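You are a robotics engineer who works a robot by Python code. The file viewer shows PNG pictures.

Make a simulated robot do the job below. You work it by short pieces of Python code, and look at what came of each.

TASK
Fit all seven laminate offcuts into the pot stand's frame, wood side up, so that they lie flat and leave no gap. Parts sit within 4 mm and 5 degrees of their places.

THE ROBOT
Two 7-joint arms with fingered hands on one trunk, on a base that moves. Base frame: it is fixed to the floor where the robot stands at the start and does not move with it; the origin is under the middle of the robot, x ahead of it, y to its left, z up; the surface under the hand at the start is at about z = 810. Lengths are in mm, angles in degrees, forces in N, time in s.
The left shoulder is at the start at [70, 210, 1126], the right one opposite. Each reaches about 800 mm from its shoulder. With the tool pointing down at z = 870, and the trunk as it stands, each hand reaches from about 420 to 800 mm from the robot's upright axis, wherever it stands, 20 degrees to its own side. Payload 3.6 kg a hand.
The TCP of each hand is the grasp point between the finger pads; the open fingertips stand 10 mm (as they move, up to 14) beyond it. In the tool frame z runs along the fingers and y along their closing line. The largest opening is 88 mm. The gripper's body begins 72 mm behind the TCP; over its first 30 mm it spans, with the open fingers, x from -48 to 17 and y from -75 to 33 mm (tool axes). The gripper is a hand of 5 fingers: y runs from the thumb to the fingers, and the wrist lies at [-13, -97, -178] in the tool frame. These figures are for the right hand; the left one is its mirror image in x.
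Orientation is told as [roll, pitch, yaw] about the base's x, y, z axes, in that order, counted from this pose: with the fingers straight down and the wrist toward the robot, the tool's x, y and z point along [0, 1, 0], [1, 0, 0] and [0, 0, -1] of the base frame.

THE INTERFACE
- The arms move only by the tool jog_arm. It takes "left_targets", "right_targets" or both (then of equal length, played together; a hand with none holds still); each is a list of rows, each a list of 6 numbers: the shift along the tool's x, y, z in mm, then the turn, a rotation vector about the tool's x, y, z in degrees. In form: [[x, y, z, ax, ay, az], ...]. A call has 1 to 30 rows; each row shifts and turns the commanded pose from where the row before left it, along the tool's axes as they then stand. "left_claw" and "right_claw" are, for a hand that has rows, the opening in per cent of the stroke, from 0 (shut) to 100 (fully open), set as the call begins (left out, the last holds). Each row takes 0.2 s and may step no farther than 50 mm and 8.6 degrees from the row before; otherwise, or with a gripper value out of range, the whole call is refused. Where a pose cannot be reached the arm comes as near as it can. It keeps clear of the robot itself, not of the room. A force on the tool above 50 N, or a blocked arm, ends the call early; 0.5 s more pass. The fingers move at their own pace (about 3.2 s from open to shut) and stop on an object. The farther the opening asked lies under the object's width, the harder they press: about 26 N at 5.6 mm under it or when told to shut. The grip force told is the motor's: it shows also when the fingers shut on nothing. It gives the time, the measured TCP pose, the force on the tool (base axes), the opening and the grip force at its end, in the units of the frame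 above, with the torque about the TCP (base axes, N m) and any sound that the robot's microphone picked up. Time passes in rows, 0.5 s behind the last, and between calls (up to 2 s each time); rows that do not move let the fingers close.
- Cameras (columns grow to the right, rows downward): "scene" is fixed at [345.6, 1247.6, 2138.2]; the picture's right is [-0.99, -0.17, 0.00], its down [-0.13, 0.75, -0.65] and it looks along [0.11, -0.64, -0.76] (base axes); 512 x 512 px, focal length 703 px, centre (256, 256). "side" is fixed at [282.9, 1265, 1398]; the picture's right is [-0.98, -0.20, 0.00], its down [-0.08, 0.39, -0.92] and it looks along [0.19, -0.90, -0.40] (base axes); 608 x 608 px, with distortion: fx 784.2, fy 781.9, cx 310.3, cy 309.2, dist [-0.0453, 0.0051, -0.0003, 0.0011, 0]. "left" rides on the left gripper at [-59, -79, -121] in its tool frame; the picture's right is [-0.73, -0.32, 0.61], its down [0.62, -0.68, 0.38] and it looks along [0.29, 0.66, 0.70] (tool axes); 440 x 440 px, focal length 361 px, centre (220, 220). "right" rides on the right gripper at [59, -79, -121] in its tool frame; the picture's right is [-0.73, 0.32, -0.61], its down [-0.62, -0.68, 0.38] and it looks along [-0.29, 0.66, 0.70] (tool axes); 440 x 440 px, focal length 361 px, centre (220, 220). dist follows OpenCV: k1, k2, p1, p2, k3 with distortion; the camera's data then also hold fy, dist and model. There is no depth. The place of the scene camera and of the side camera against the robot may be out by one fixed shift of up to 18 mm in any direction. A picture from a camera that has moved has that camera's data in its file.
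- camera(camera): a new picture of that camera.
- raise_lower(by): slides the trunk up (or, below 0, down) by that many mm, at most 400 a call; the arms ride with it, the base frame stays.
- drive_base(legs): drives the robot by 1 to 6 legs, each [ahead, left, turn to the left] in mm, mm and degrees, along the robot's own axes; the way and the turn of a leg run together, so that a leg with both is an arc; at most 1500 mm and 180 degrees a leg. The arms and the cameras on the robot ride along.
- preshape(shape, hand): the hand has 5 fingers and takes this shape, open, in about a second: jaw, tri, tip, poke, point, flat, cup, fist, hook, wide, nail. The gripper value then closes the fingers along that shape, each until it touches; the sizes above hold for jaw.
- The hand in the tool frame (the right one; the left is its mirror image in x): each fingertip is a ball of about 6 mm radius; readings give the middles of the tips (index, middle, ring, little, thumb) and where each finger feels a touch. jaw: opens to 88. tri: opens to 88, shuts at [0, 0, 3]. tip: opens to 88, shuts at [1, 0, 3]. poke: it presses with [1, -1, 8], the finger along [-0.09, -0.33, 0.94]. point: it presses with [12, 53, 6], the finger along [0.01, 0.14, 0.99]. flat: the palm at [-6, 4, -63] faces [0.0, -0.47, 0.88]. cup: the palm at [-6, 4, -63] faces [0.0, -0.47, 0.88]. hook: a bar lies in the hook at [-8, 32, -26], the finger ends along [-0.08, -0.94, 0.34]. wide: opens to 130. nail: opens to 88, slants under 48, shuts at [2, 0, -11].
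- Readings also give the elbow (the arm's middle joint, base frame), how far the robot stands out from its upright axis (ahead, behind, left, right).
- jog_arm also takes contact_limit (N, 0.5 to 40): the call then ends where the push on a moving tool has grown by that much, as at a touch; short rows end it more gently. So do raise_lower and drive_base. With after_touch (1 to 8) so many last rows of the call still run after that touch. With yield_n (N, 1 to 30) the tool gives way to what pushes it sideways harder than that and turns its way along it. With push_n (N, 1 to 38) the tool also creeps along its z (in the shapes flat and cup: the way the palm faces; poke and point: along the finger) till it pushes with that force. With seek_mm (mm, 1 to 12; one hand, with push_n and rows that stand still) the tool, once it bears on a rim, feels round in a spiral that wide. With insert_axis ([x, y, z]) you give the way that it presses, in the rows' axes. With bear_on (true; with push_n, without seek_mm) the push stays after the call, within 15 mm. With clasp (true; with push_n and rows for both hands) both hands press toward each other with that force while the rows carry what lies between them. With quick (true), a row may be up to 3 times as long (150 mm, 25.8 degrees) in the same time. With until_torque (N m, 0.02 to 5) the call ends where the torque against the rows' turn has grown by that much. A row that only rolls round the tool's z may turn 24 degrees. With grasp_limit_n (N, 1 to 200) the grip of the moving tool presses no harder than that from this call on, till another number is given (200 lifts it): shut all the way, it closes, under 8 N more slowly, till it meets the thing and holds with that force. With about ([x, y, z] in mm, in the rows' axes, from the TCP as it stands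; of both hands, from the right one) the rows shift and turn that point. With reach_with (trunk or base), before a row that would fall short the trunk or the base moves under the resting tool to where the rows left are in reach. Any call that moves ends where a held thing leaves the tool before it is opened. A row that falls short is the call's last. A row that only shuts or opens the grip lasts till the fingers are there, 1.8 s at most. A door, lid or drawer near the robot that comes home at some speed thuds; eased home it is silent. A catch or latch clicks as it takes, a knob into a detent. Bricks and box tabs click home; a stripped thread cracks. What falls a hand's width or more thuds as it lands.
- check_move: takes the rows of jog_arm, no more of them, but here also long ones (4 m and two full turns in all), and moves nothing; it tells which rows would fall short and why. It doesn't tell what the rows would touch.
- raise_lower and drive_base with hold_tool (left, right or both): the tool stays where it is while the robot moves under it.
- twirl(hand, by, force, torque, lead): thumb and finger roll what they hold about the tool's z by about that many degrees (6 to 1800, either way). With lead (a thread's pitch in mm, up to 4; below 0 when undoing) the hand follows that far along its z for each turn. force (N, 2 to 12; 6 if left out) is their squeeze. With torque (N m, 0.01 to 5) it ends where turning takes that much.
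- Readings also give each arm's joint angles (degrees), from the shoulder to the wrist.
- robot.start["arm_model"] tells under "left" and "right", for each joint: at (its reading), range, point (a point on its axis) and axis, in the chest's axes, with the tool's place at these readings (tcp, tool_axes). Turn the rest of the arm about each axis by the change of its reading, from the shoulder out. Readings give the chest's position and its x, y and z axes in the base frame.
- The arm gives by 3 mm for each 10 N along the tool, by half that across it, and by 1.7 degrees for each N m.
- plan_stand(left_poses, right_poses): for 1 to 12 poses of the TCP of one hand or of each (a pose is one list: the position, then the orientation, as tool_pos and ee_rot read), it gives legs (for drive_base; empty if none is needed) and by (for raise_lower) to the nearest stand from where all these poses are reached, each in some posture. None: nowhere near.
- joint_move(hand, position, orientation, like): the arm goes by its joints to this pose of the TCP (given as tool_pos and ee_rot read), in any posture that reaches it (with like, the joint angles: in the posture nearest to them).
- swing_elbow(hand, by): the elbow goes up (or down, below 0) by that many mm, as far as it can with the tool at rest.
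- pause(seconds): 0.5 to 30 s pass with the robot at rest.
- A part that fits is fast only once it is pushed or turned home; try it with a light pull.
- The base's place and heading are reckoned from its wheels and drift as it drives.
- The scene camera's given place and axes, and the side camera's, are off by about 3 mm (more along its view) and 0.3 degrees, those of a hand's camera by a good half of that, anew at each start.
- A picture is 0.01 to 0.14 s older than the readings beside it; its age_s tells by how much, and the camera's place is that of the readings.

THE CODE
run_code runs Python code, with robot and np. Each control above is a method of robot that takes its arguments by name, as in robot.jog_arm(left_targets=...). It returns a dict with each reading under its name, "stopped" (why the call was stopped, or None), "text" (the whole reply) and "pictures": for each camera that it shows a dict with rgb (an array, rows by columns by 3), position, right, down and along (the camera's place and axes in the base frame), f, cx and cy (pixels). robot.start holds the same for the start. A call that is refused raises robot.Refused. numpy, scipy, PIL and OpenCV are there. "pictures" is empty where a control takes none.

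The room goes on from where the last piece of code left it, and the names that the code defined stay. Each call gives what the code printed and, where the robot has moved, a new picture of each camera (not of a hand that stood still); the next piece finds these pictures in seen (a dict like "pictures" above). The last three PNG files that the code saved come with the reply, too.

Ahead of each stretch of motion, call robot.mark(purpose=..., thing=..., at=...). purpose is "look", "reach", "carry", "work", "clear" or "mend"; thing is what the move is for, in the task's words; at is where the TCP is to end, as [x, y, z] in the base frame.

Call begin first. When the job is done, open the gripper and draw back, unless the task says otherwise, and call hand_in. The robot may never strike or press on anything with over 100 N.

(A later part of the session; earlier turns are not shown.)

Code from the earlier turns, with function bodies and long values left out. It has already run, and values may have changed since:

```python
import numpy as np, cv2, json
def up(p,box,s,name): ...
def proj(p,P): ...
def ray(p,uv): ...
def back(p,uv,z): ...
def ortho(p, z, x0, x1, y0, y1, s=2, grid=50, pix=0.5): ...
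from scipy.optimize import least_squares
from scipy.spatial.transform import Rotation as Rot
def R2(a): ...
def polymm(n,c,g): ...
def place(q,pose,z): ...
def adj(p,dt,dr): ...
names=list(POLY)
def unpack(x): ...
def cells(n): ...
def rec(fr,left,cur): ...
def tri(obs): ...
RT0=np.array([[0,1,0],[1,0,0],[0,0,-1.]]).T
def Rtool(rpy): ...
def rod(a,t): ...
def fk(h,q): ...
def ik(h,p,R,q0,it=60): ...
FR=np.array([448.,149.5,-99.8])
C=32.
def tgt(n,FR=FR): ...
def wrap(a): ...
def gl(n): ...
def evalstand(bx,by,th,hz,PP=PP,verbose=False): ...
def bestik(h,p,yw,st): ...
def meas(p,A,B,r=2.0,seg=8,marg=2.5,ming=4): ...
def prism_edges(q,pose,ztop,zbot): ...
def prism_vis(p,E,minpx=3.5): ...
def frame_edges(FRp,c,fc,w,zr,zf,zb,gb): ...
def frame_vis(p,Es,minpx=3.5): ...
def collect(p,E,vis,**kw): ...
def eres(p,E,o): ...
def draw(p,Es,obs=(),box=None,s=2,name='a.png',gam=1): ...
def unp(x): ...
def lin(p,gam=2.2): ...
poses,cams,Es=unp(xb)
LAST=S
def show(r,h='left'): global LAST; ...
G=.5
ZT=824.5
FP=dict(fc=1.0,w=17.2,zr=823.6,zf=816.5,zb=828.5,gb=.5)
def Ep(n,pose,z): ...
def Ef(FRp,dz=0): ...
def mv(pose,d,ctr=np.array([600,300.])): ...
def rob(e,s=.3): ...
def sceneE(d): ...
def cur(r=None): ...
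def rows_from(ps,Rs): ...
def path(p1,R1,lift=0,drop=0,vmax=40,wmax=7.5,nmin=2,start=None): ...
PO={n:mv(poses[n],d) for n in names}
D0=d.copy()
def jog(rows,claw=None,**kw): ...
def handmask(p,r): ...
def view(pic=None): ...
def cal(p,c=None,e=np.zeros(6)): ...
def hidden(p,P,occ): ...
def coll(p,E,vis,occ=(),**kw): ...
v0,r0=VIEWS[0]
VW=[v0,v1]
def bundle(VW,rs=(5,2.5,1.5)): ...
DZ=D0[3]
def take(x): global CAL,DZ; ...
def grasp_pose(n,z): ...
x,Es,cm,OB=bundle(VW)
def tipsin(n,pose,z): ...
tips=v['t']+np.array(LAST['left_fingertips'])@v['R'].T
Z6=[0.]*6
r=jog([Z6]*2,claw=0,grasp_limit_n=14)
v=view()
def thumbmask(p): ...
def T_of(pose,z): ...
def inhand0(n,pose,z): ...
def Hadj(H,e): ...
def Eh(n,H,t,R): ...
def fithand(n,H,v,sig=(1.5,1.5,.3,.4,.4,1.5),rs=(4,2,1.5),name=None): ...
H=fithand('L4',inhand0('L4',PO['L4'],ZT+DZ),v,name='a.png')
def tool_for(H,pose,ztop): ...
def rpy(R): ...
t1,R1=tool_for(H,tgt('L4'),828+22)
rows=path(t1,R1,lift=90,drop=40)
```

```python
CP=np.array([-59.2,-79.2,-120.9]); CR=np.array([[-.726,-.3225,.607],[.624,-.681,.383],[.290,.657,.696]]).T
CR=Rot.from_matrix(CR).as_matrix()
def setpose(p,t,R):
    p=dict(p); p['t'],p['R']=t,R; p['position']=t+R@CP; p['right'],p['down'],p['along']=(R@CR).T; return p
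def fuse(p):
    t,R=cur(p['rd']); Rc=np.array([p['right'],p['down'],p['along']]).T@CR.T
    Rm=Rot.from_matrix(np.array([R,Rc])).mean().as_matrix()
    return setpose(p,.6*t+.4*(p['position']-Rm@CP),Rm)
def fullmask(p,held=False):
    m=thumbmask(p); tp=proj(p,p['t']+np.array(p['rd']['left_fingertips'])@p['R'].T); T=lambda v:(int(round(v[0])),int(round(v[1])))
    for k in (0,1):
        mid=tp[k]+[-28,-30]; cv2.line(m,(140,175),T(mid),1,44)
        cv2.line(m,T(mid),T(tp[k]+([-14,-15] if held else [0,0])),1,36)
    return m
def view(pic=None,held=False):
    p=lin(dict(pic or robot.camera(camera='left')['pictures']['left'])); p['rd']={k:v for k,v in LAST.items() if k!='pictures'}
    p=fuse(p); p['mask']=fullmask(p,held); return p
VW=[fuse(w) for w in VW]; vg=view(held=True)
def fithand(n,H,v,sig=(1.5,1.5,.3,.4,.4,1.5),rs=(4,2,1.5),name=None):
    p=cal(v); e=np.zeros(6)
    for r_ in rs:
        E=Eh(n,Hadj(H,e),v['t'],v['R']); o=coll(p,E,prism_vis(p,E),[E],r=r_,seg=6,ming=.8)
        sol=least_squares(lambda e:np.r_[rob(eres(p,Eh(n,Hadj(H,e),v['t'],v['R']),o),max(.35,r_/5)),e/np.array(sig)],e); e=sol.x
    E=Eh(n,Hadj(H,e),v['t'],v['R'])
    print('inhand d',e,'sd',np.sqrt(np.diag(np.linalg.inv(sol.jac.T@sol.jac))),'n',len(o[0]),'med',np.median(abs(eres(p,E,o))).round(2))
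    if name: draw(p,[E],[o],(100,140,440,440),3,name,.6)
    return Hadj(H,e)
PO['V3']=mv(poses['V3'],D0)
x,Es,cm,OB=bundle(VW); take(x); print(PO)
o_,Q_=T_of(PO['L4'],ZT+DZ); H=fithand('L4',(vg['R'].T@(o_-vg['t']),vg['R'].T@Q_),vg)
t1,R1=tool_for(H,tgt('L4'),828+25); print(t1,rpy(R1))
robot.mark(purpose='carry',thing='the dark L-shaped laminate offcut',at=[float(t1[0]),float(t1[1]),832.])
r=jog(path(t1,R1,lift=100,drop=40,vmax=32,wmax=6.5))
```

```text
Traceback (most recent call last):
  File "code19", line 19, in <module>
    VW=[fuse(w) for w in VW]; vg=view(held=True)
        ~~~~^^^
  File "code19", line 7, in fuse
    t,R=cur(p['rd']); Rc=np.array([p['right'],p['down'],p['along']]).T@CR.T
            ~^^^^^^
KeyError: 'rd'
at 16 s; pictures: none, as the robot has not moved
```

```python
VW[0]['rd']=r0
VW=[fuse(w) for w in VW]; vg=view(held=True)
def fithand(n,H,v,sig=(1.5,1.5,.3,.4,.4,1.5),rs=(4,2,1.5),name=None):
    p=cal(v); e=np.zeros(6)
    for r_ in rs:
        E=Eh(n,Hadj(H,e),v['t'],v['R']); o=coll(p,E,prism_vis(p,E),[E],r=r_,seg=6,ming=.8)
        sol=least_squares(lambda e:np.r_[rob(eres(p,Eh(n,Hadj(H,e),v['t'],v['R']),o),max(.35,r_/5)),e/np.array(sig)],e); e=sol.x
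    E=Eh(n,Hadj(H,e),v['t'],v['R'])
    print('inhand d',e,'sd',np.sqrt(np.diag(np.linalg.inv(sol.jac.T@sol.jac))),'n',len(o[0]),'med',np.median(abs(eres(p,E,o))).round(2))
    if name: draw(p,[E],[o],(100,140,440,440),3,name,.6)
    return Hadj(H,e)
PO['V3']=mv(poses['V3'],D0)
x,Es,cm,OB=bundle(VW); take(x); print(PO)
o_,Q_=T_of(PO['L4'],ZT+DZ); H=fithand('L4',(vg['R'].T@(o_-vg['t']),vg['R'].T@Q_),vg)
t1,R1=tool_for(H,tgt('L4'),828+25); print(t1,rpy(R1))
assert np.linalg.norm(t1-[455,97,853])<5
robot.mark(purpose='carry',thing='the dark L-shaped laminate offcut',at=[float(t1[0]),float(t1[1]),832.])
r=jog(path(t1,R1,lift=100,drop=40,vmax=32,wmax=6.5))
```

```text
dz -0.5318596262789096 cal [ 0.65 -0.45  0.05  0.02  0.    0.02] sd [1.27 0.61 0.48 1.26 0.07 0.07 0.13] med 0.11195131758790633
view err [[ 0.02  0.01  0.19 -0.05 -0.1   0.05]
 [ 0.14 -0.23 -0.23  0.09  0.   -0.05]
 [-0.13  0.24  0.04  0.03  0.   -0.  ]]
{'V3': array([713.3 , 413.9 , -82.24]), 'L4': array([ 712.99,  323.78, -101.75]), 'T5': array([ 616.79,  464.75, -100.15]), 'F5': array([ 549.4 ,  365.86, -108.36]), 'U5': array([ 549.73,  490.56, -115.5 ]), 'W5': array([ 395.69,  504.15, -100.19]), 'T4': array([ 388.71,  389.25, -112.69])}
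inhand d [ 1.04 -0.65  0.37 -0.09  0.36  0.16] sd [0.1  0.15 0.2  0.27 0.18 0.16] n 38 med 0.17
[454.27  96.35 853.1 ] [ -0.63   0.13 -10.19]
t 21.0 stop None | pos [452.8, 97.0, 853.0] rot [-0.9, 0.1, -10.1] F [0.5, 0.0, -0.5] M [0.0, 0.0, -0.01] open 25.4 grip 13.6
  q [-10.2, 8.0, -21.0, 112.2, -26.7, -78.7, 57.9] chest [44.7, 254.0, 1314.9] tips [[-6.9, 17.8, 3.0], [6.7, 18.1, 2.5], [21.0, -3.8, -55.0], [31.7, -4.6, -58.5], [0.0, -20.0, 2.4]]
   left_touch [[-7.1, 14.5, 3.4], [6.9, 15.1, 2.6], None, None, [0.0, -15.0, 1.7]]
   left joints allow a turn about the tool's z of [280.0, -10.0]
at 21 s; pictures: scene, left, side
```

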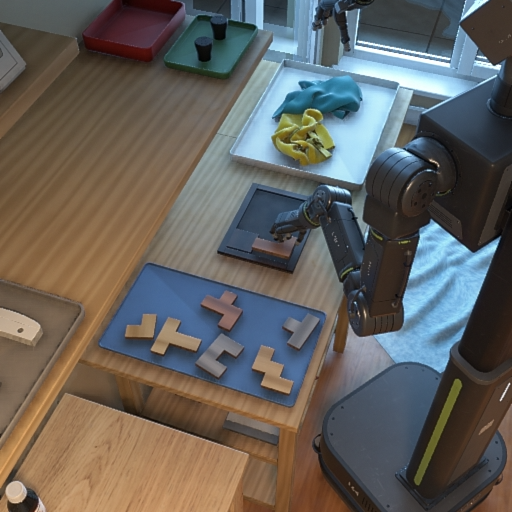

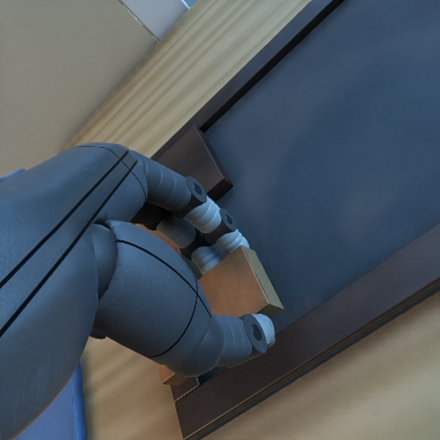

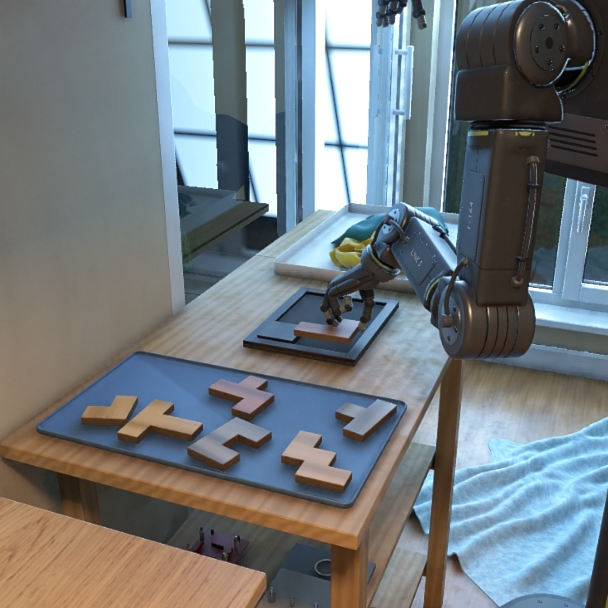

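```python
v=view(seen['left'],held=True)
H1=fithand('L4',H,v,sig=(1,1,.4,2,2,1.5),rs=(5,3,1.5),name='a.png')
Ehh=Eh('L4',H1,v['t'],v['R'])
def fitframe(v,occ,free=False,rs=(5,2.5,1.5)):
    # the frame as seen from this view: x,y,yaw,z,tilts (+ sizes if free)
    keys=list(FP); x0=np.r_[FR,0,0,0,[FP[k] for k in keys]]; x=x0.copy()
    sg=np.r_[3,3,1,.8,.15,.15,np.array([1,1,.3,.5,.5,.5])*(1 if free else 1e-3)]
    def un(x):
        q=dict(zip(keys,x[6:])); dz=x[3]+DZ
        p=cal(setpose(v,v['t'],Rot.from_rotvec(np.radians([x[4],x[5],0])).as_matrix()@v['R']))
        return p,frame_edges(x[:3],C,q['fc'],q['w'],q['zr']+dz,q['zf']+dz,q['zb']+dz,q['gb'])
    for r_ in rs:
        p,Es=un(x); OB=[(i,coll(p,Es[i],vs,list(occ)+[Es[2]],r=r_,seg=14,ming=.3)) for i,vs in enumerate(frame_vis(p,Es))]; OB=[a for a in OB if a[1]]
        def f(x):
            p,Es=un(x); return np.r_[rob(np.concatenate([eres(p,Es[i],o) for i,o in OB]),max(.35,r_/5)),(x-x0)/sg]
        sol=least_squares(f,x); x=sol.x
    p,Es=un(x); print('frame',x,'sd',np.sqrt(np.diag(np.linalg.inv(sol.jac.T@sol.jac))))
    for i,o in OB: print('  ',i,{int(k):(int((o[0]==k).sum()),round(float(np.median(eres(p,Es[i],o)[o[0]==k])),2)) for k in set(o[0])})
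    return x,p,Es,OB
xf,p,Es,OB=fitframe(v,[Ehh],True)
draw(p,list(Es),[o for i,o in OB],None,2.5,'b.png',.55)
draw(p,[],[],(120,100,440,440),3.2,'c.png',.55)
```

```text
inhand d [ 0.2   0.04  0.21  0.05 -3.58  0.79] sd [0.13 0.22 0.34 0.42 0.29 0.2 ] n 35 med 0.06
frame [447.74 149.3  -99.99   0.08  -0.09  -0.04   1.19  16.99 823.56 816.76 828.37   0.58] sd [0.71 0.27 0.07 0.71 0.08 0.08 0.41 0.11 0.24 0.26 0.34 0.26]
   0 {0: (20, -0.01), 2: (15, -0.06), 3: (4, -0.09)}
   1 {2: (12, -0.12), 4: (14, 0.04), 5: (1, -0.66), 7: (12, 0.02)}
   2 {0: (1, 0.08), 1: (3, -0.24), 4: (1, 0.38), 5: (3, 0.09)}
at 21 s; pictures: a.png, b.png, c.png
```

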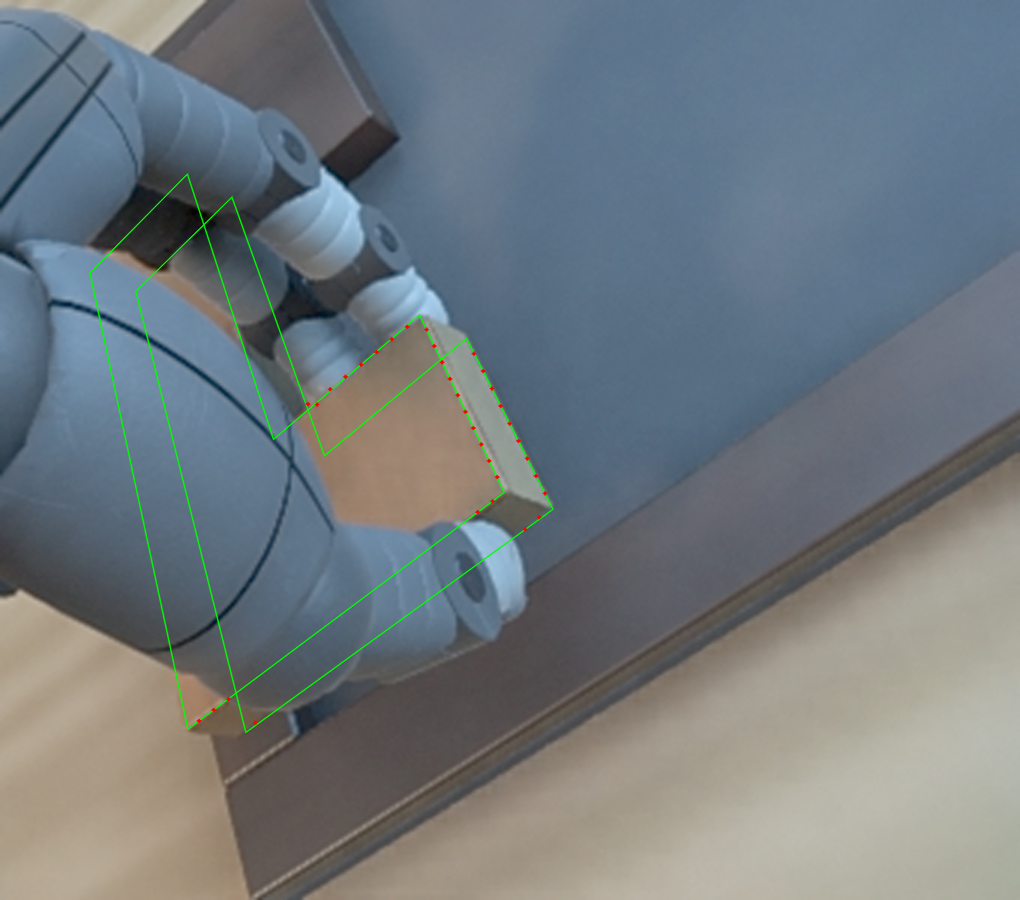

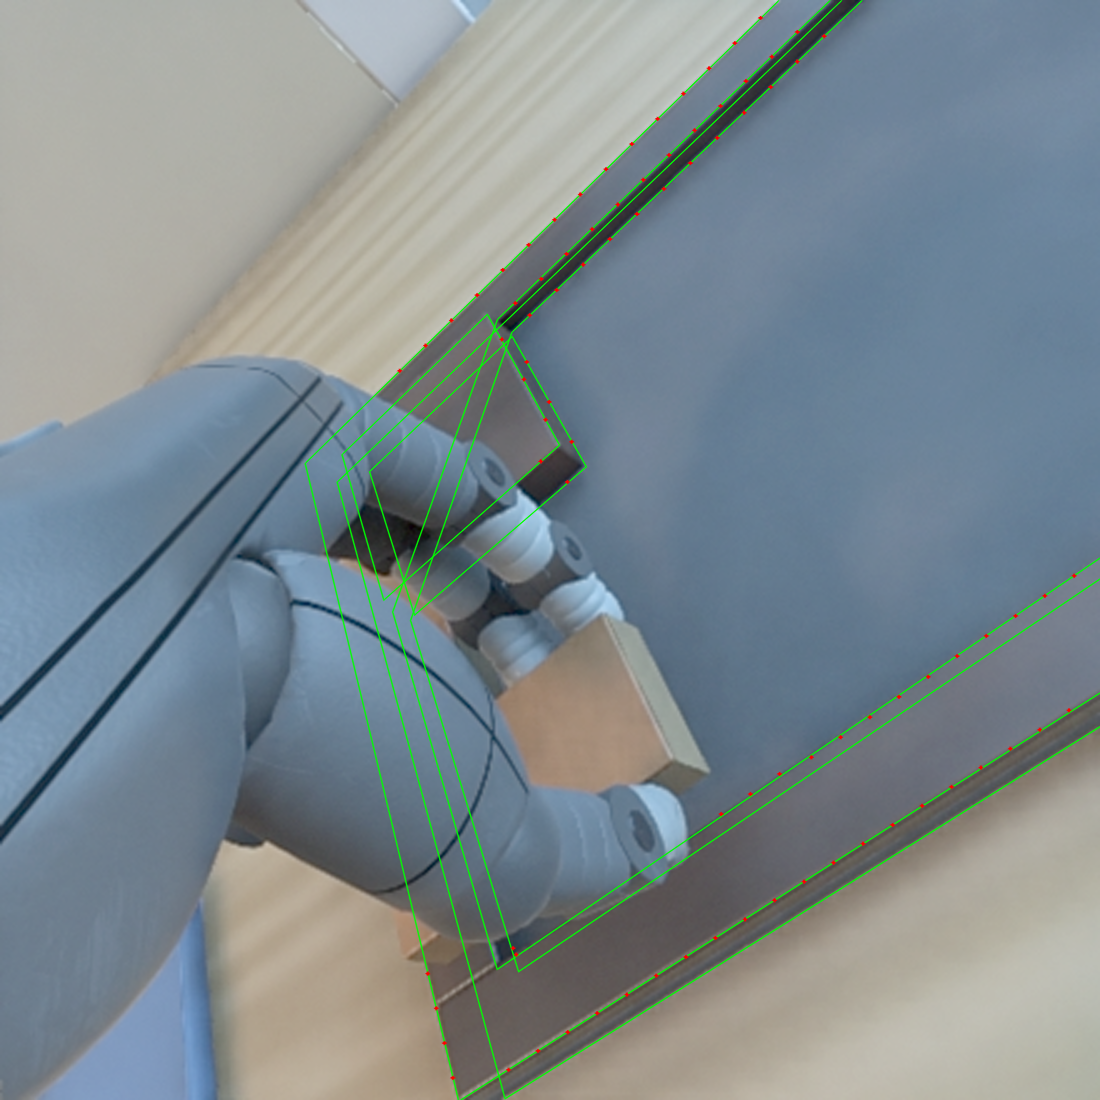

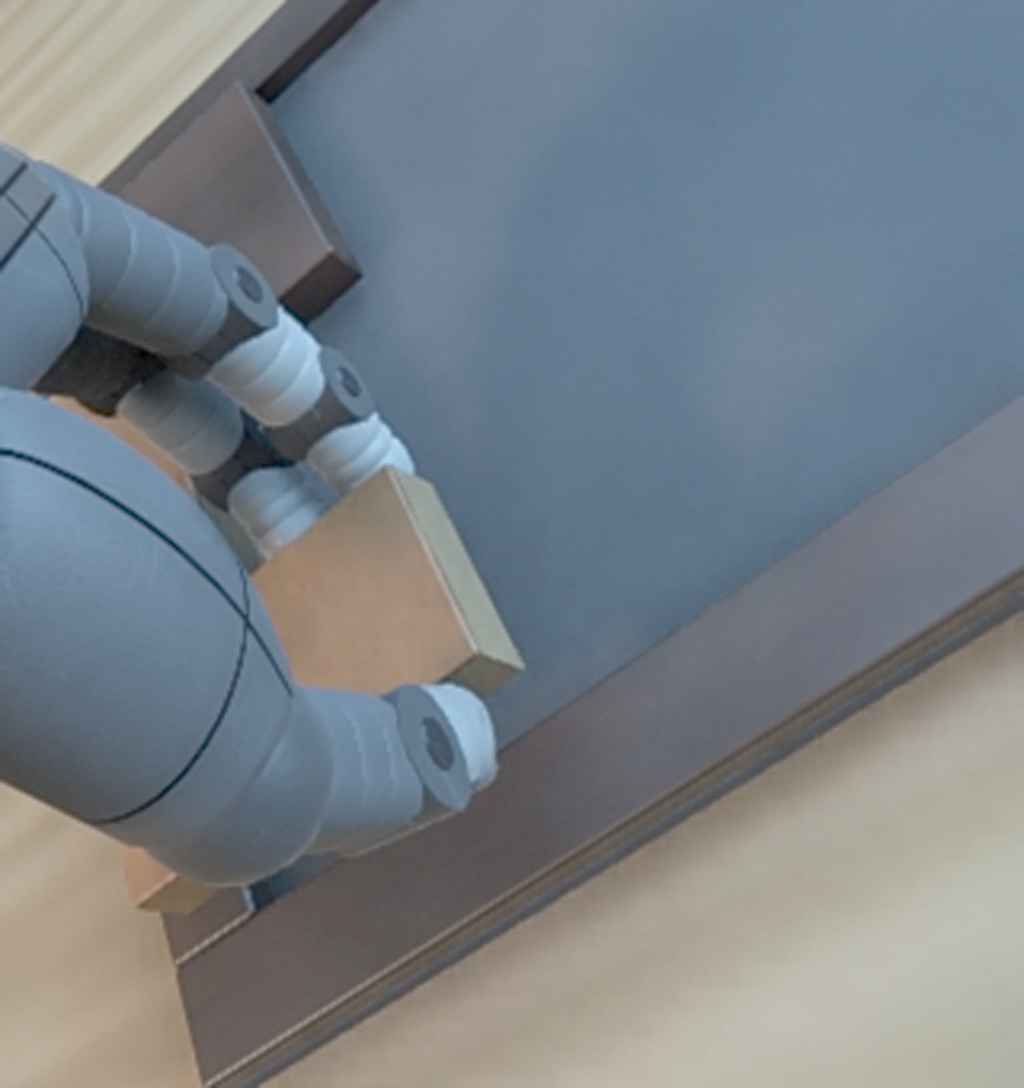

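```python
FP.update(fc=1.15,w=17.05,zr=823.55,zf=816.6,zb=828.45,gb=.55); FR[:]=xf[:3]
def relpose(n,H,t,R,FRv,zf):
    # held piece against its nominal place: offset of centroid (i,j), yaw, tilt, heights of the bottom corners over the floor
    E=Eh(n,H,t,R); m=len(E)//2; P=.3*E[:m,0]+.7*E[m:,0]; N=place(polymm(n,C,G),tgt(n,FRv),0)
    a=P[:,:2]-P[:,:2].mean(0); b=N[:,:2]-N[:,:2].mean(0)
    yaw=np.degrees(np.arctan2((b[:,0]*a[:,1]-b[:,1]*a[:,0]).sum(),(a*b).sum()))
    nz=(R@H[1])[:,2]
    return (P-N)[:,:2].mean(0)@R2(FRv[2]),yaw,np.degrees(nz[:2]@R2(FRv[2])),E[m:,0,2]-zf,P.mean(0)
def aim(n,H,p,xf,off,h,level=0.,ref='min',dyaw=0):
    t,R=p['t'],p['R']; zf=FP['zf']+DZ+xf[3]
    o,yaw,tilt,hs,_=relpose(n,H,t,R,xf[:3],zf); print('now: off',o,'yaw',round(yaw,2),'dips toward',tilt,'h',hs,'tcp',t)
    nz=(R@H[1])[:,2]; yax=R[:,1]; rv=np.cross(nz,[0,0,1.]); rvy=yax*(rv@yax)
    R1=Rot.from_rotvec(rv-rvy+level*rvy).as_matrix()@R
    R1=Rot.from_euler('z',dyaw-relpose(n,H,t,R1,xf[:3],zf)[1],degrees=True).as_matrix()@R1
    o,yaw,tilt,hs,_=relpose(n,H,t,R1,xf[:3],zf)
    dz=h-(hs.min() if ref=='min' else t[2]-zf-12)
    t1=t+np.r_[R2(xf[2])@(np.array(off)-o),dz]; print('aim',t1,rpy(R1),'move',t1-t,'h',hs+dz)
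    return t1,R1
H=H1
t1,R1=aim('L4',H,p,xf,(0,-.35),13.5,level=0)
r=jog(path(t1,R1,vmax=5,start=(p['t'],p['R'])))
def look(n,H,sig=(.6,.6,.3,1,2,1),occ=(),pic=None,name='a.png'):
    v=view(pic,held=True); H1=fithand(n,H,v,sig=sig,rs=(5,3,1.5)); E=Eh(n,H1,v['t'],v['R'])
    xf,p,Es,OB=fitframe(v,[E]+list(occ))
    draw(p,list(Es)+[Eh(n,H1,p['t'],p['R'])]+list(occ),[o for i,o in OB],None,2.5,name,.55)
    o,yaw,tilt,hs,_=relpose(n,H1,p['t'],p['R'],xf[:3],FP['zf']+DZ+xf[3]); print('NOW: off',o,'yaw',round(yaw,2),'dips toward',tilt,'h',hs)
    return H1,p,xf
H,p,xf=look('L4',H)
```

```text
now: off [-0.19 -1.96] yaw -0.94 dips toward [-3.92  0.06] h [24.92 24.92 22.73 22.73 20.61 20.6 ] tcp [453.11  96.98 852.54]
aim [454.89  96.04 845.45] [-0.98  0.07 -9.19] move [ 1.78 -0.94 -7.09] h [17.81 17.84 15.65 15.71 13.59 13.5 ]
t 21.7 stop None | pos [452.3, 95.4, 844.8] rot [-0.7, 0.0, -9.3] F [-0.2, -0.4, 0.2] M [0.01, 0.01, 0.02] open 25.4 grip 13.7
  q [-10.1, 7.5, -21.0, 110.4, -27.7, -77.7, 59.2] chest [44.6, 253.9, 1314.9] tips [[-6.9, 17.8, 3.0], [6.7, 18.1, 2.5], [21.0, -3.8, -55.0], [31.7, -4.6, -58.5], [0.0, -20.0, 2.4]]
   left_touch [[-6.6, 15.2, 3.6], [7.1, 15.1, 3.1], None, None, [0.1, -15.7, 2.1]]
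   left joints allow a turn about the tool's z of [280.0, -10.0]
inhand d [ 0.04  0.09  0.13 -0.03 -0.21  0.04] sd [0.1  0.17 0.26 0.4  0.27 0.18] n 33 med 0.06
frame [ 447.43  149.35 -100.28   -1.04    0.14   -0.01    1.15   17.05  823.55  816.6   828.45    0.55] sd [0.13 0.18 0.06 0.18 0.08 0.06 0.   0.   0.   0.   0.   0.  ]
   0 {0: (21, -0.01), 2: (15, 0.04), 3: (4, 0.03)}
   1 {2: (11, -0.08), 4: (15, 0.03), 7: (12, 0.17)}
   2 {0: (2, -0.03), 1: (3, -0.11), 4: (2, 0.21), 5: (3, 0.26)}
NOW: off [ 0.64 -1.7 ] yaw 0.17 dips toward [-3.77 -0.14] h [17.84 17.91 15.8  15.95 13.91 13.7 ]
at 22 s; pictures: scene, left, side, a.png
```

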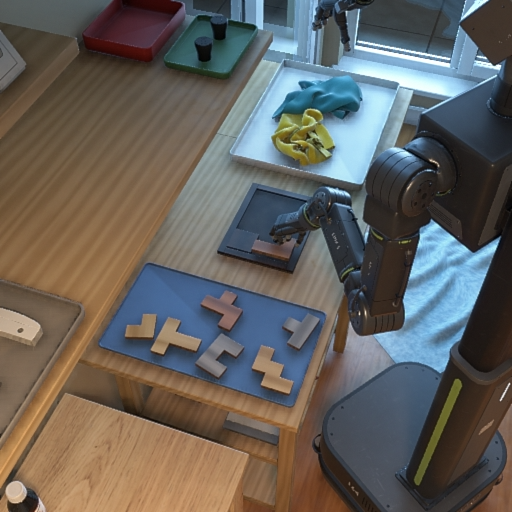

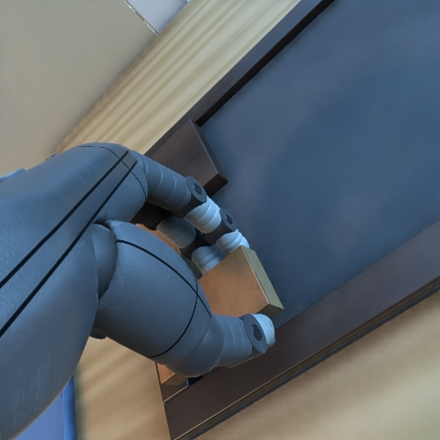

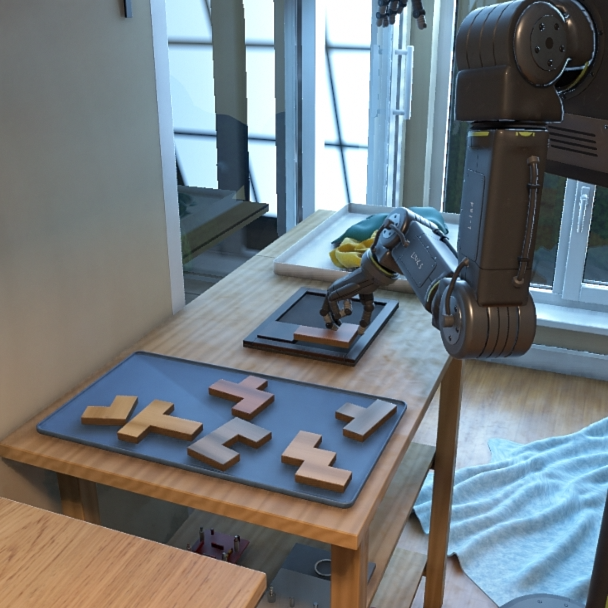

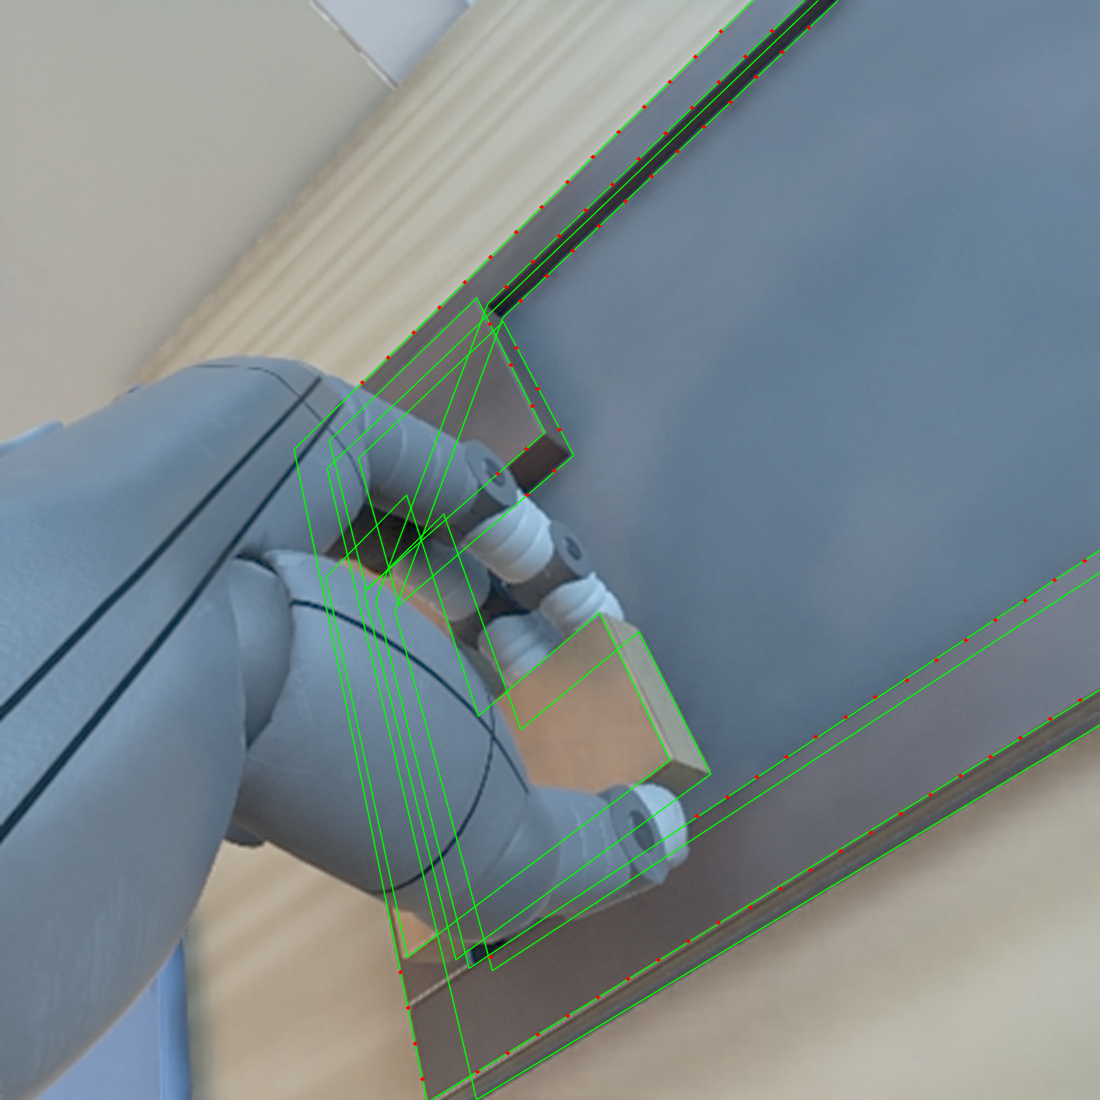

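```python
print(seen['left']['position'],robot.camera(camera='left')['pictures']['left']['position'],seen['left']['age_s'])
H,p,xf=look('L4',H,pic=seen['left'])
def fixedcam(k,pic=None):
    pic=pic or robot.camera(camera=k)['pictures'][k]
    q=dict(FC[k]); q['rgb']=pic['rgb']; return lin(q)
FC={}
for k in ('scene','side'):
    q=dict(cams[k]); pz=mv(np.r_[q['position'][:2],0],D0); FC[k]=adj(q,np.r_[pz[:2]-q['position'][:2],DZ],[0,0,D0[2]])
ps=fixedcam('side'); E=Eh('L4',H,p['t'],p['R']); Es=Ef(xf[:3],DZ+xf[3])
o=coll(ps,E,prism_vis(ps,E),[E],r=2); print(o[0],eres(ps,E,o))
for i,vs in enumerate(frame_vis(ps,Es,2.8)):
    oo=coll(ps,Es[i],vs,[E,Es[2]],r=1.5); print(i,{int(k):round(float(np.median(eres(ps,Es[i],oo)[oo[0]==k])),2) for k in set(oo[0])})
draw(ps,[E]+list(Es),[o],(235,280,405,375),6.5,'b.png',.7)
```

```text
[366.1  51.6 965.8] [366.1  51.6 965.8] 0.027
inhand d [ 0.04  0.08  0.12 -0.14 -0.03  0.06] sd [0.1  0.17 0.26 0.39 0.27 0.18] n 34 med 0.06
frame [ 447.4   149.36 -100.29   -1.04    0.15   -0.01    1.15   17.05  823.55  816.6   828.45    0.55] sd [0.14 0.18 0.06 0.18 0.08 0.06 0.   0.   0.   0.   0.   0.  ]
   0 {0: (21, 0.05), 2: (15, 0.05), 3: (4, 0.04)}
   1 {2: (11, -0.09), 4: (15, 0.13), 7: (12, 0.19)}
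   2 {0: (2, 0.01), 1: (3, -0.09), 4: (2, 0.24), 5: (3, 0.26)}
NOW: off [ 0.62 -1.55] yaw 0.12 dips toward [-3.79 -0.27] h [17.68 17.82 15.71 16.   13.95 13.52]
[ 0  1  2  2  2  3  4  4  4  4  4  4 10 10 10 10 10 10  5  5 11 11] [-0.55 -0.3  -0.95 -0.5  -0.33 -0.31  0.76  0.81  0.87  0.96  1.11  1.15  1.04  1.27  1.35  1.49  1.45  1.57  0.63  0.7   0.43  0.56]
0 {0: 0.26, 1: -0.58, 2: -0.43, 3: 0.82}
1 {0: -0.74, 8: 0.55, 3: 0.64, 4: -0.34}
2 {1: -0.56}
at 22 s; pictures: a.png, b.png
```

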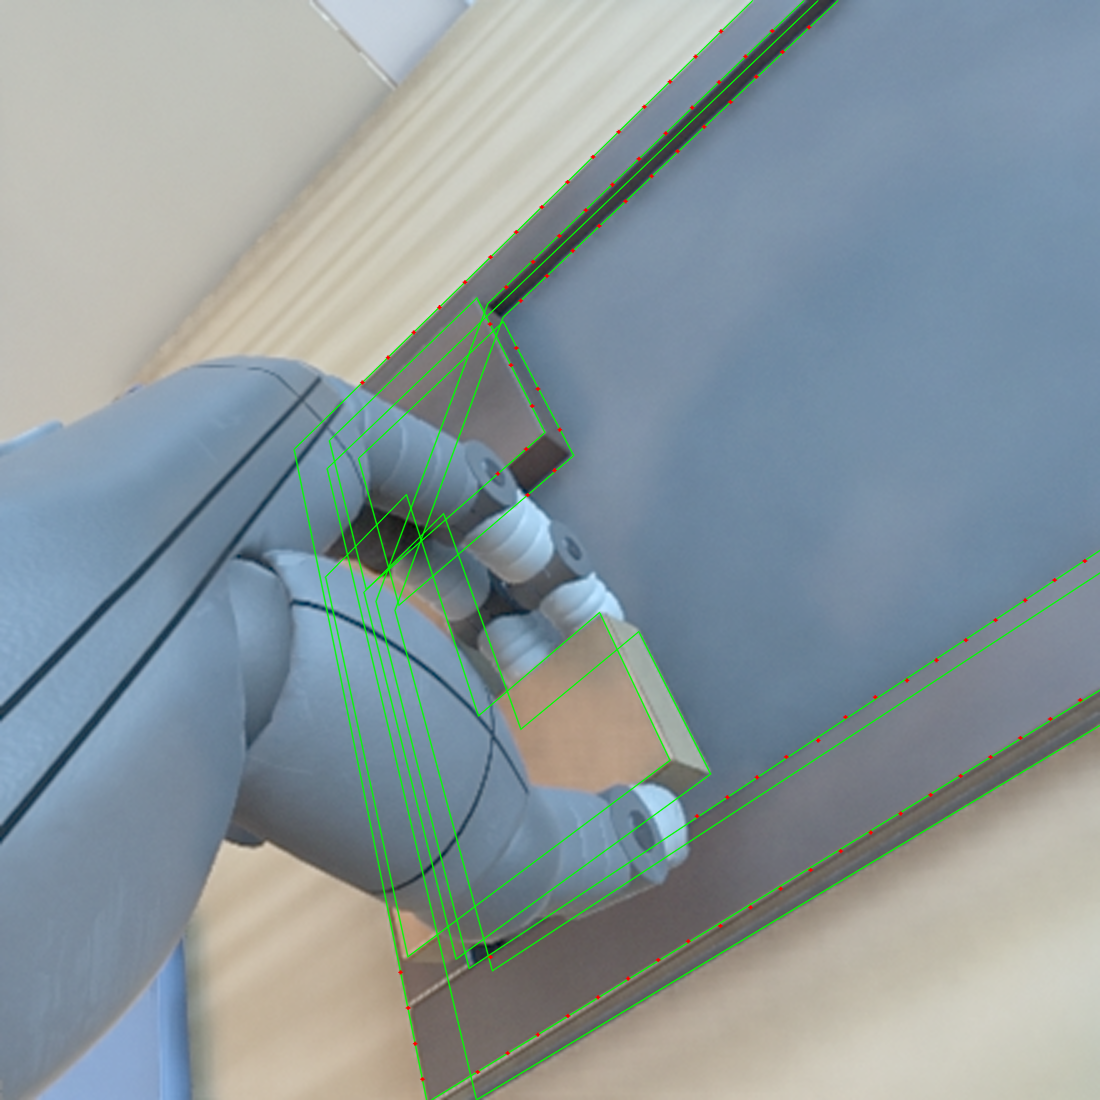

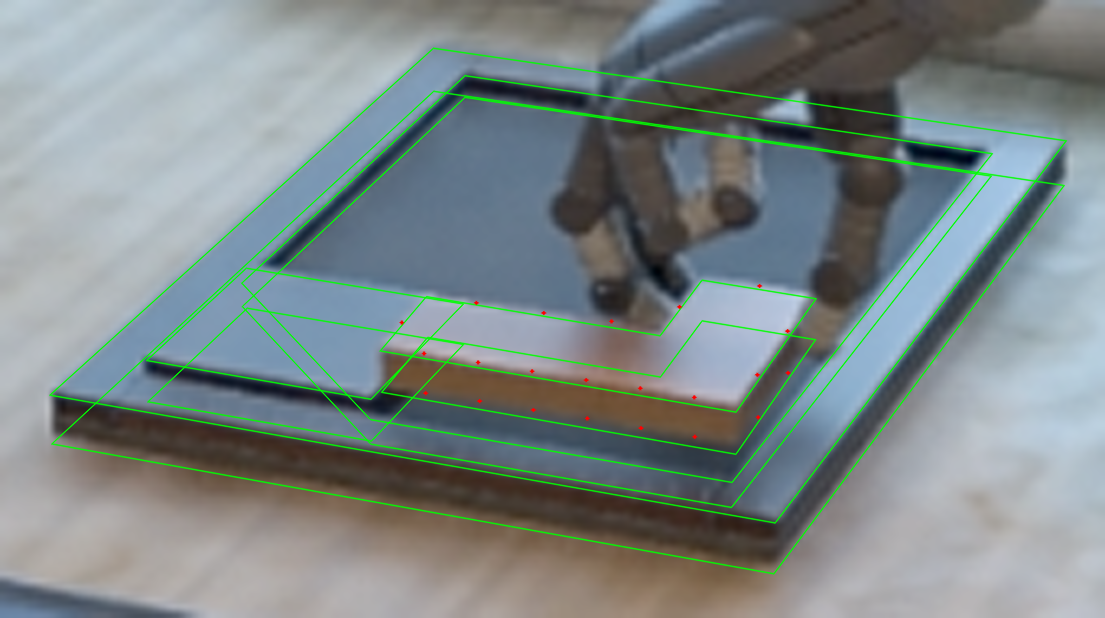

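```python
def down_rows(p,t1,R1,first=1.0,step=2.0):
    t0,R0=p['t'],p['R']; a=np.r_[t1[:2],t0[2]-first]; n=max(1,int(np.ceil((a[2]-t1[2])/step)))
    ps=[t0,a]+[a+(t1-a)*(k+1)/n for k in range(n)]
    return rows_from(ps,[R0]+[R1]*(n+1))
t1,R1=aim('L4',H,p,xf,(0.2,-.4),0.5)
r=jog(down_rows(p,t1,R1)+[Z6]*2,contact_limit=3)
H,p,xf=look('L4',H)
```

```text
now: off [ 0.62 -1.55] yaw 0.12 dips toward [-3.79 -0.27] h [17.68 17.82 15.71 16.   13.95 13.52] tcp [452.79  95.52 844.53]
aim [454.    95.79 831.46] [-0.6   0.23 -9.4 ] move [  1.21   0.27 -13.07] h [4.67 4.7  2.58 2.65 0.6  0.5 ]
t 24.1 stop stopped in row 9 (left hand): the force on the tool changed by as much as was asked; the commanded pose now lies on the row's line, as far along as the tool got | pos [456.8, 94.4, 835.0] rot [-0.7, 0.1, -9.2] F [0.1, -0.2, -0.7] M [-0.01, 0.02, 0.07] open 25.1 grip 13.7
  q [-9.9, 7.5, -20.7, 108.3, -27.8, -75.9, 59.9] chest [44.6, 253.9, 1314.9] tips [[-8.0, 18.1, 4.0], [6.7, 18.1, 2.5], [21.0, -3.8, -55.0], [31.7, -4.6, -58.5], [-1.5, -19.9, 2.0]]
   left_touch [[-8.1, 13.8, 2.8], [7.2, 15.2, 2.9], None, None, [-1.6, -17.2, 2.0]]
   left joints allow a turn about the tool's z of [280.0, -20.0]
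   stopped in row 9 (left hand) the force on the tool changed by as much as was asked; the commanded pose now lies on the row's line, as far along as the tool got
inhand d [-0.21 -0.13  0.19 -0.45 -0.29 -0.24] sd [0.1  0.16 0.26 0.23 0.3  0.19] n 35 med 0.07
frame [447.63 148.56 -99.99  -0.57  -0.09  -0.05   1.15  17.05 823.55 816.6  828.45   0.55] sd [0.13 0.17 0.06 0.16 0.08 0.06 0.   0.   0.   0.   0.   0.  ]
   0 {0: (21, -0.04), 2: (14, 0.03), 3: (5, -0.0)}
   1 {0: (1, 1.16), 2: (11, -0.12), 4: (15, -0.27), 7: (11, 0.19)}
   2 {0: (1, -0.07), 1: (3, -0.14), 4: (1, 0.67), 5: (4, 0.09)}
NOW: off [-0.24  1.6 ] yaw 0.12 dips toward [-4.29 -0.79] h [6.87 7.29 4.9  5.76 3.44 2.15]
at 24 s; pictures: scene, left, side, a.png
```

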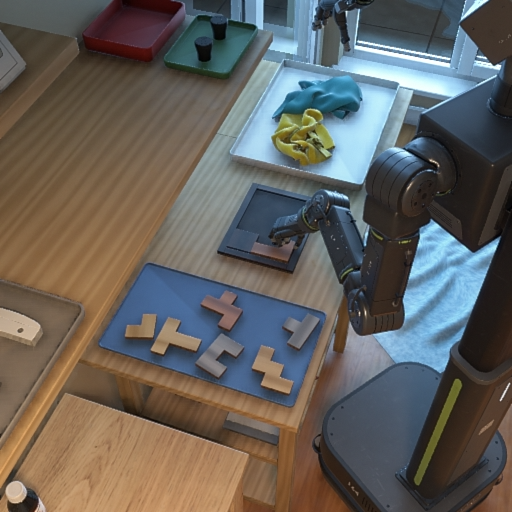

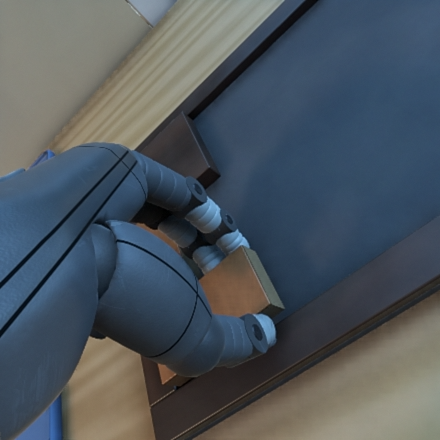

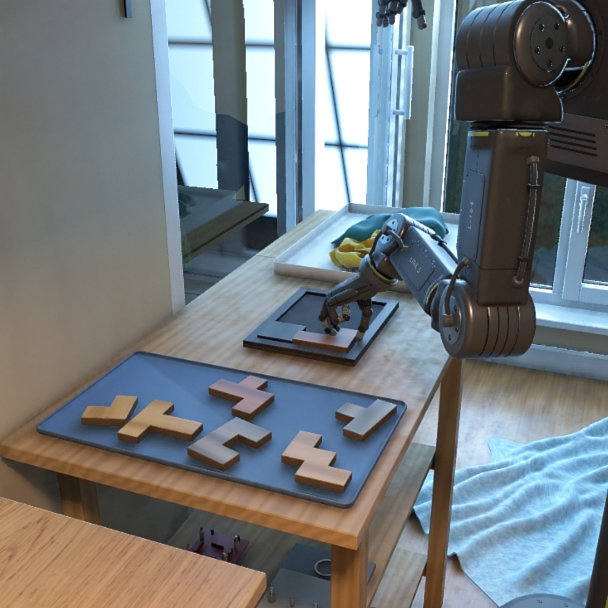

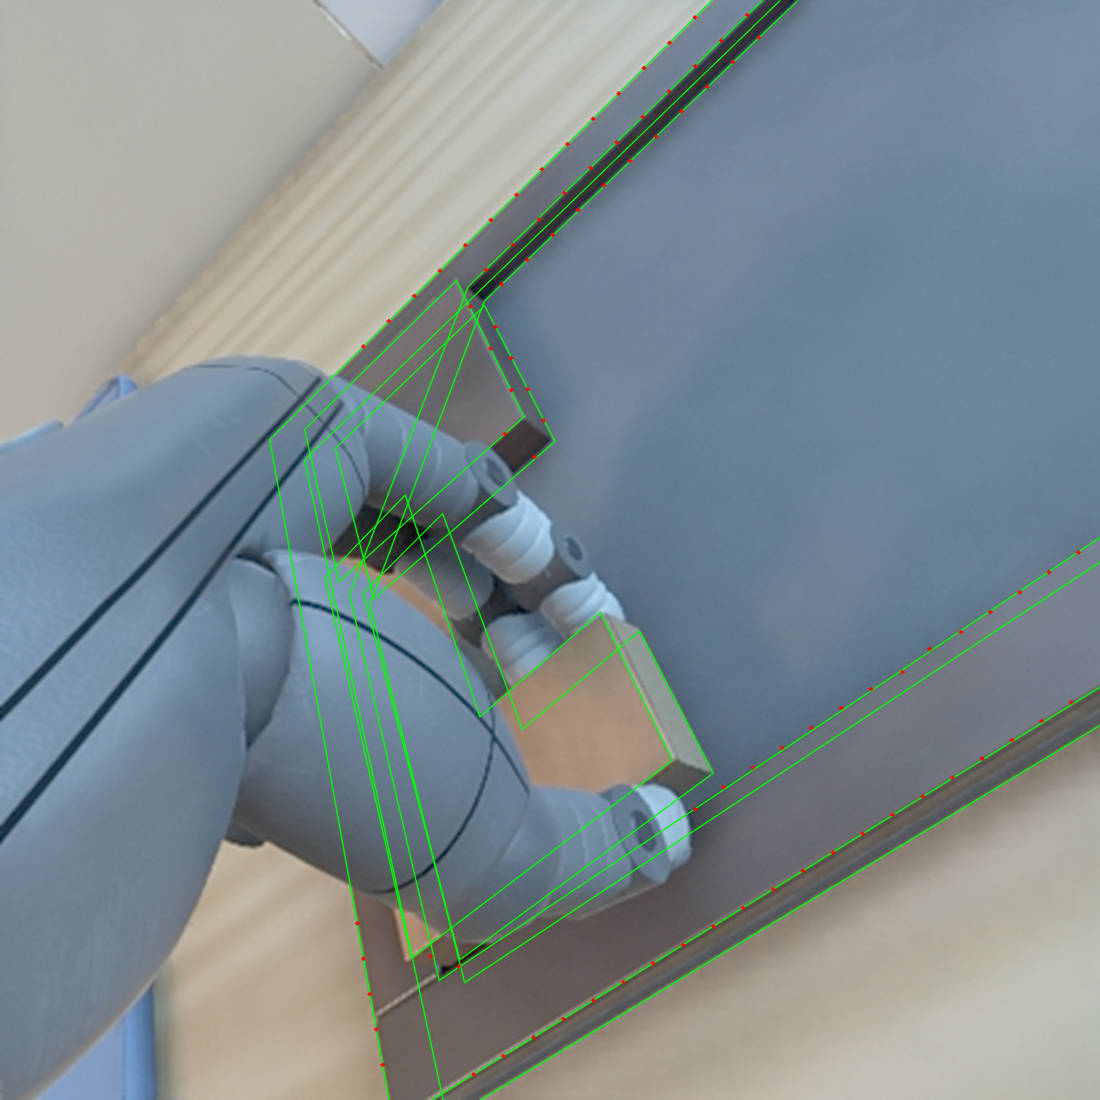

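```python
def shift_rows(dw,n=1,R=None):
    R=cur()[1] if R is None else R
    return [[float(a) for a in R.T@np.asarray(dw,float)/n]+[0,0,0]]*n
def ij(di,dj,dz=0): return np.r_[R2(FR[2])@np.array([di,dj]),dz]
r=jog(shift_rows(ij(-.4,-2.2,-1),2)+[Z6]*2,contact_limit=4)
H,p,xf=look('L4',H)
```

```text
t 25.0 stop None | pos [453.8, 97.5, 834.8] rot [-0.8, 0.1, -9.3] F [1.8, -0.3, 1.2] M [-0.04, 0.02, -0.01] open 25.1 grip 13.7
  q [-10.4, 7.5, -20.8, 108.7, -28.0, -75.8, 60.0] chest [44.7, 253.9, 1314.9] tips [[-8.0, 18.1, 4.0], [6.7, 18.1, 2.5], [21.0, -3.8, -55.0], [31.7, -4.6, -58.5], [-1.5, -19.9, 2.0]]
   left_mean force [1.51, -0.55, 1.88]
   left_touch [[-7.9, 14.0, 3.4], [6.8, 15.1, 2.3], None, None, [-1.2, -16.8, 3.1]]
   right_mean force [0.32, -0.19, 0.16]
   left joints allow a turn about the tool's z of [280.0, -20.0]
inhand d [-0.17  0.11  0.03  0.22  2.11 -0.12] sd [0.11 0.18 0.27 0.35 0.34 0.2 ] n 35 med 0.27
frame [ 447.96  149.97 -100.32   -1.3     0.12   -0.07    1.15   17.05  823.55  816.6   828.45    0.55] sd [0.13 0.17 0.06 0.16 0.08 0.06 0.   0.   0.   0.   0.   0.  ]
   0 {0: (22, -0.04), 2: (14, 0.04), 3: (6, 0.02)}
   1 {2: (10, -0.16), 4: (15, -0.11), 7: (11, 0.22)}
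   2 {0: (2, -0.21), 1: (3, -0.11), 4: (1, 0.54), 5: (3, 0.14)}
NOW: off [-0.85 -1.32] yaw 0.49 dips toward [-2.09 -0.51] h [6.83 7.09 5.92 6.47 5.34 4.53]
at 25 s; pictures: scene, side, a.png
```

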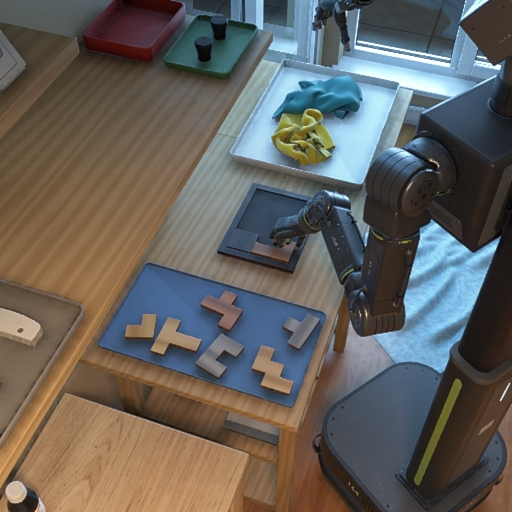

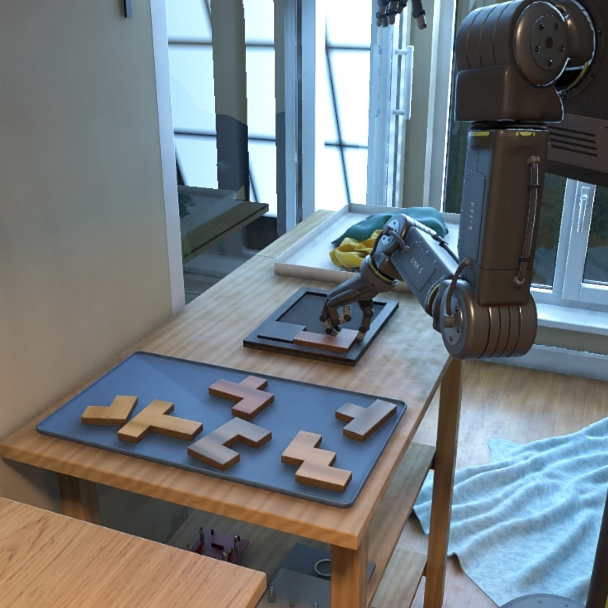

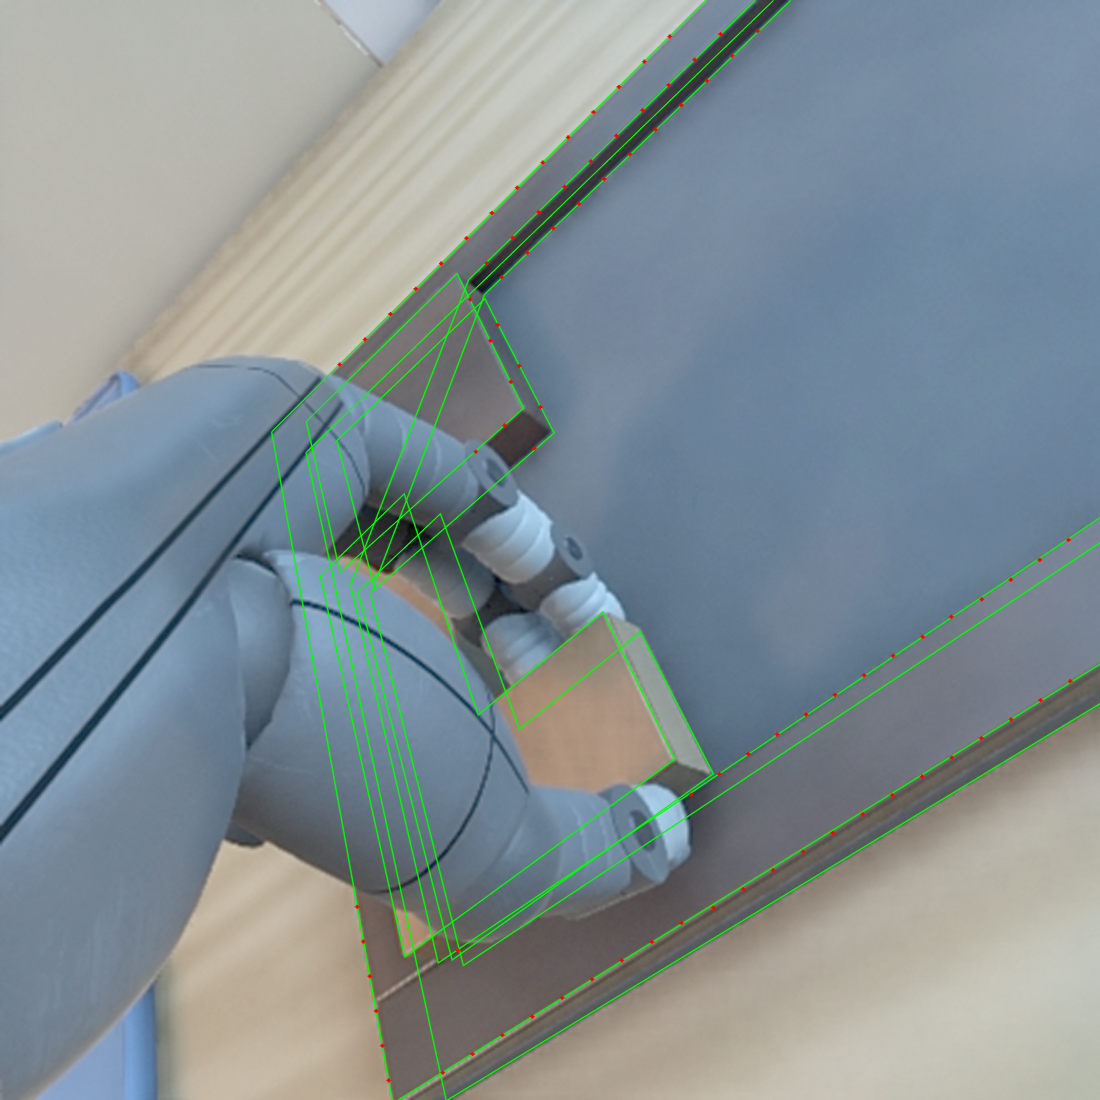

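```python
t_,_=cur()
robot.mark(purpose='clear',thing='the dark L-shaped laminate offcut',at=[float(t_[0]),float(t_[1]),865.])
r=jog(shift_rows([0,0,.5])+[Z6]*3+shift_rows([0,0,4])+shift_rows([0,0,26],2),claw=52)
```

```text
t 28.0 stop None | pos [452.5, 97.5, 864.4] rot [-0.6, 0.0, -9.2] F [-0.2, 0.2, 0.2] M [0.01, -0.02, 0.01] open 46.3 grip 0.1
  q [-10.1, 7.2, -20.4, 114.1, -27.4, -80.8, 56.9] chest [44.5, 254.0, 1314.9] tips [[-8.2, 29.9, 2.6], [7.9, 29.2, 2.4], [21.1, -6.9, -46.8], [31.4, -7.3, -51.6], [-0.2, -30.0, 1.6]]
   left joints allow a turn about the tool's z of [290.0, -10.0]
at 28 s; pictures: scene, left, side
```

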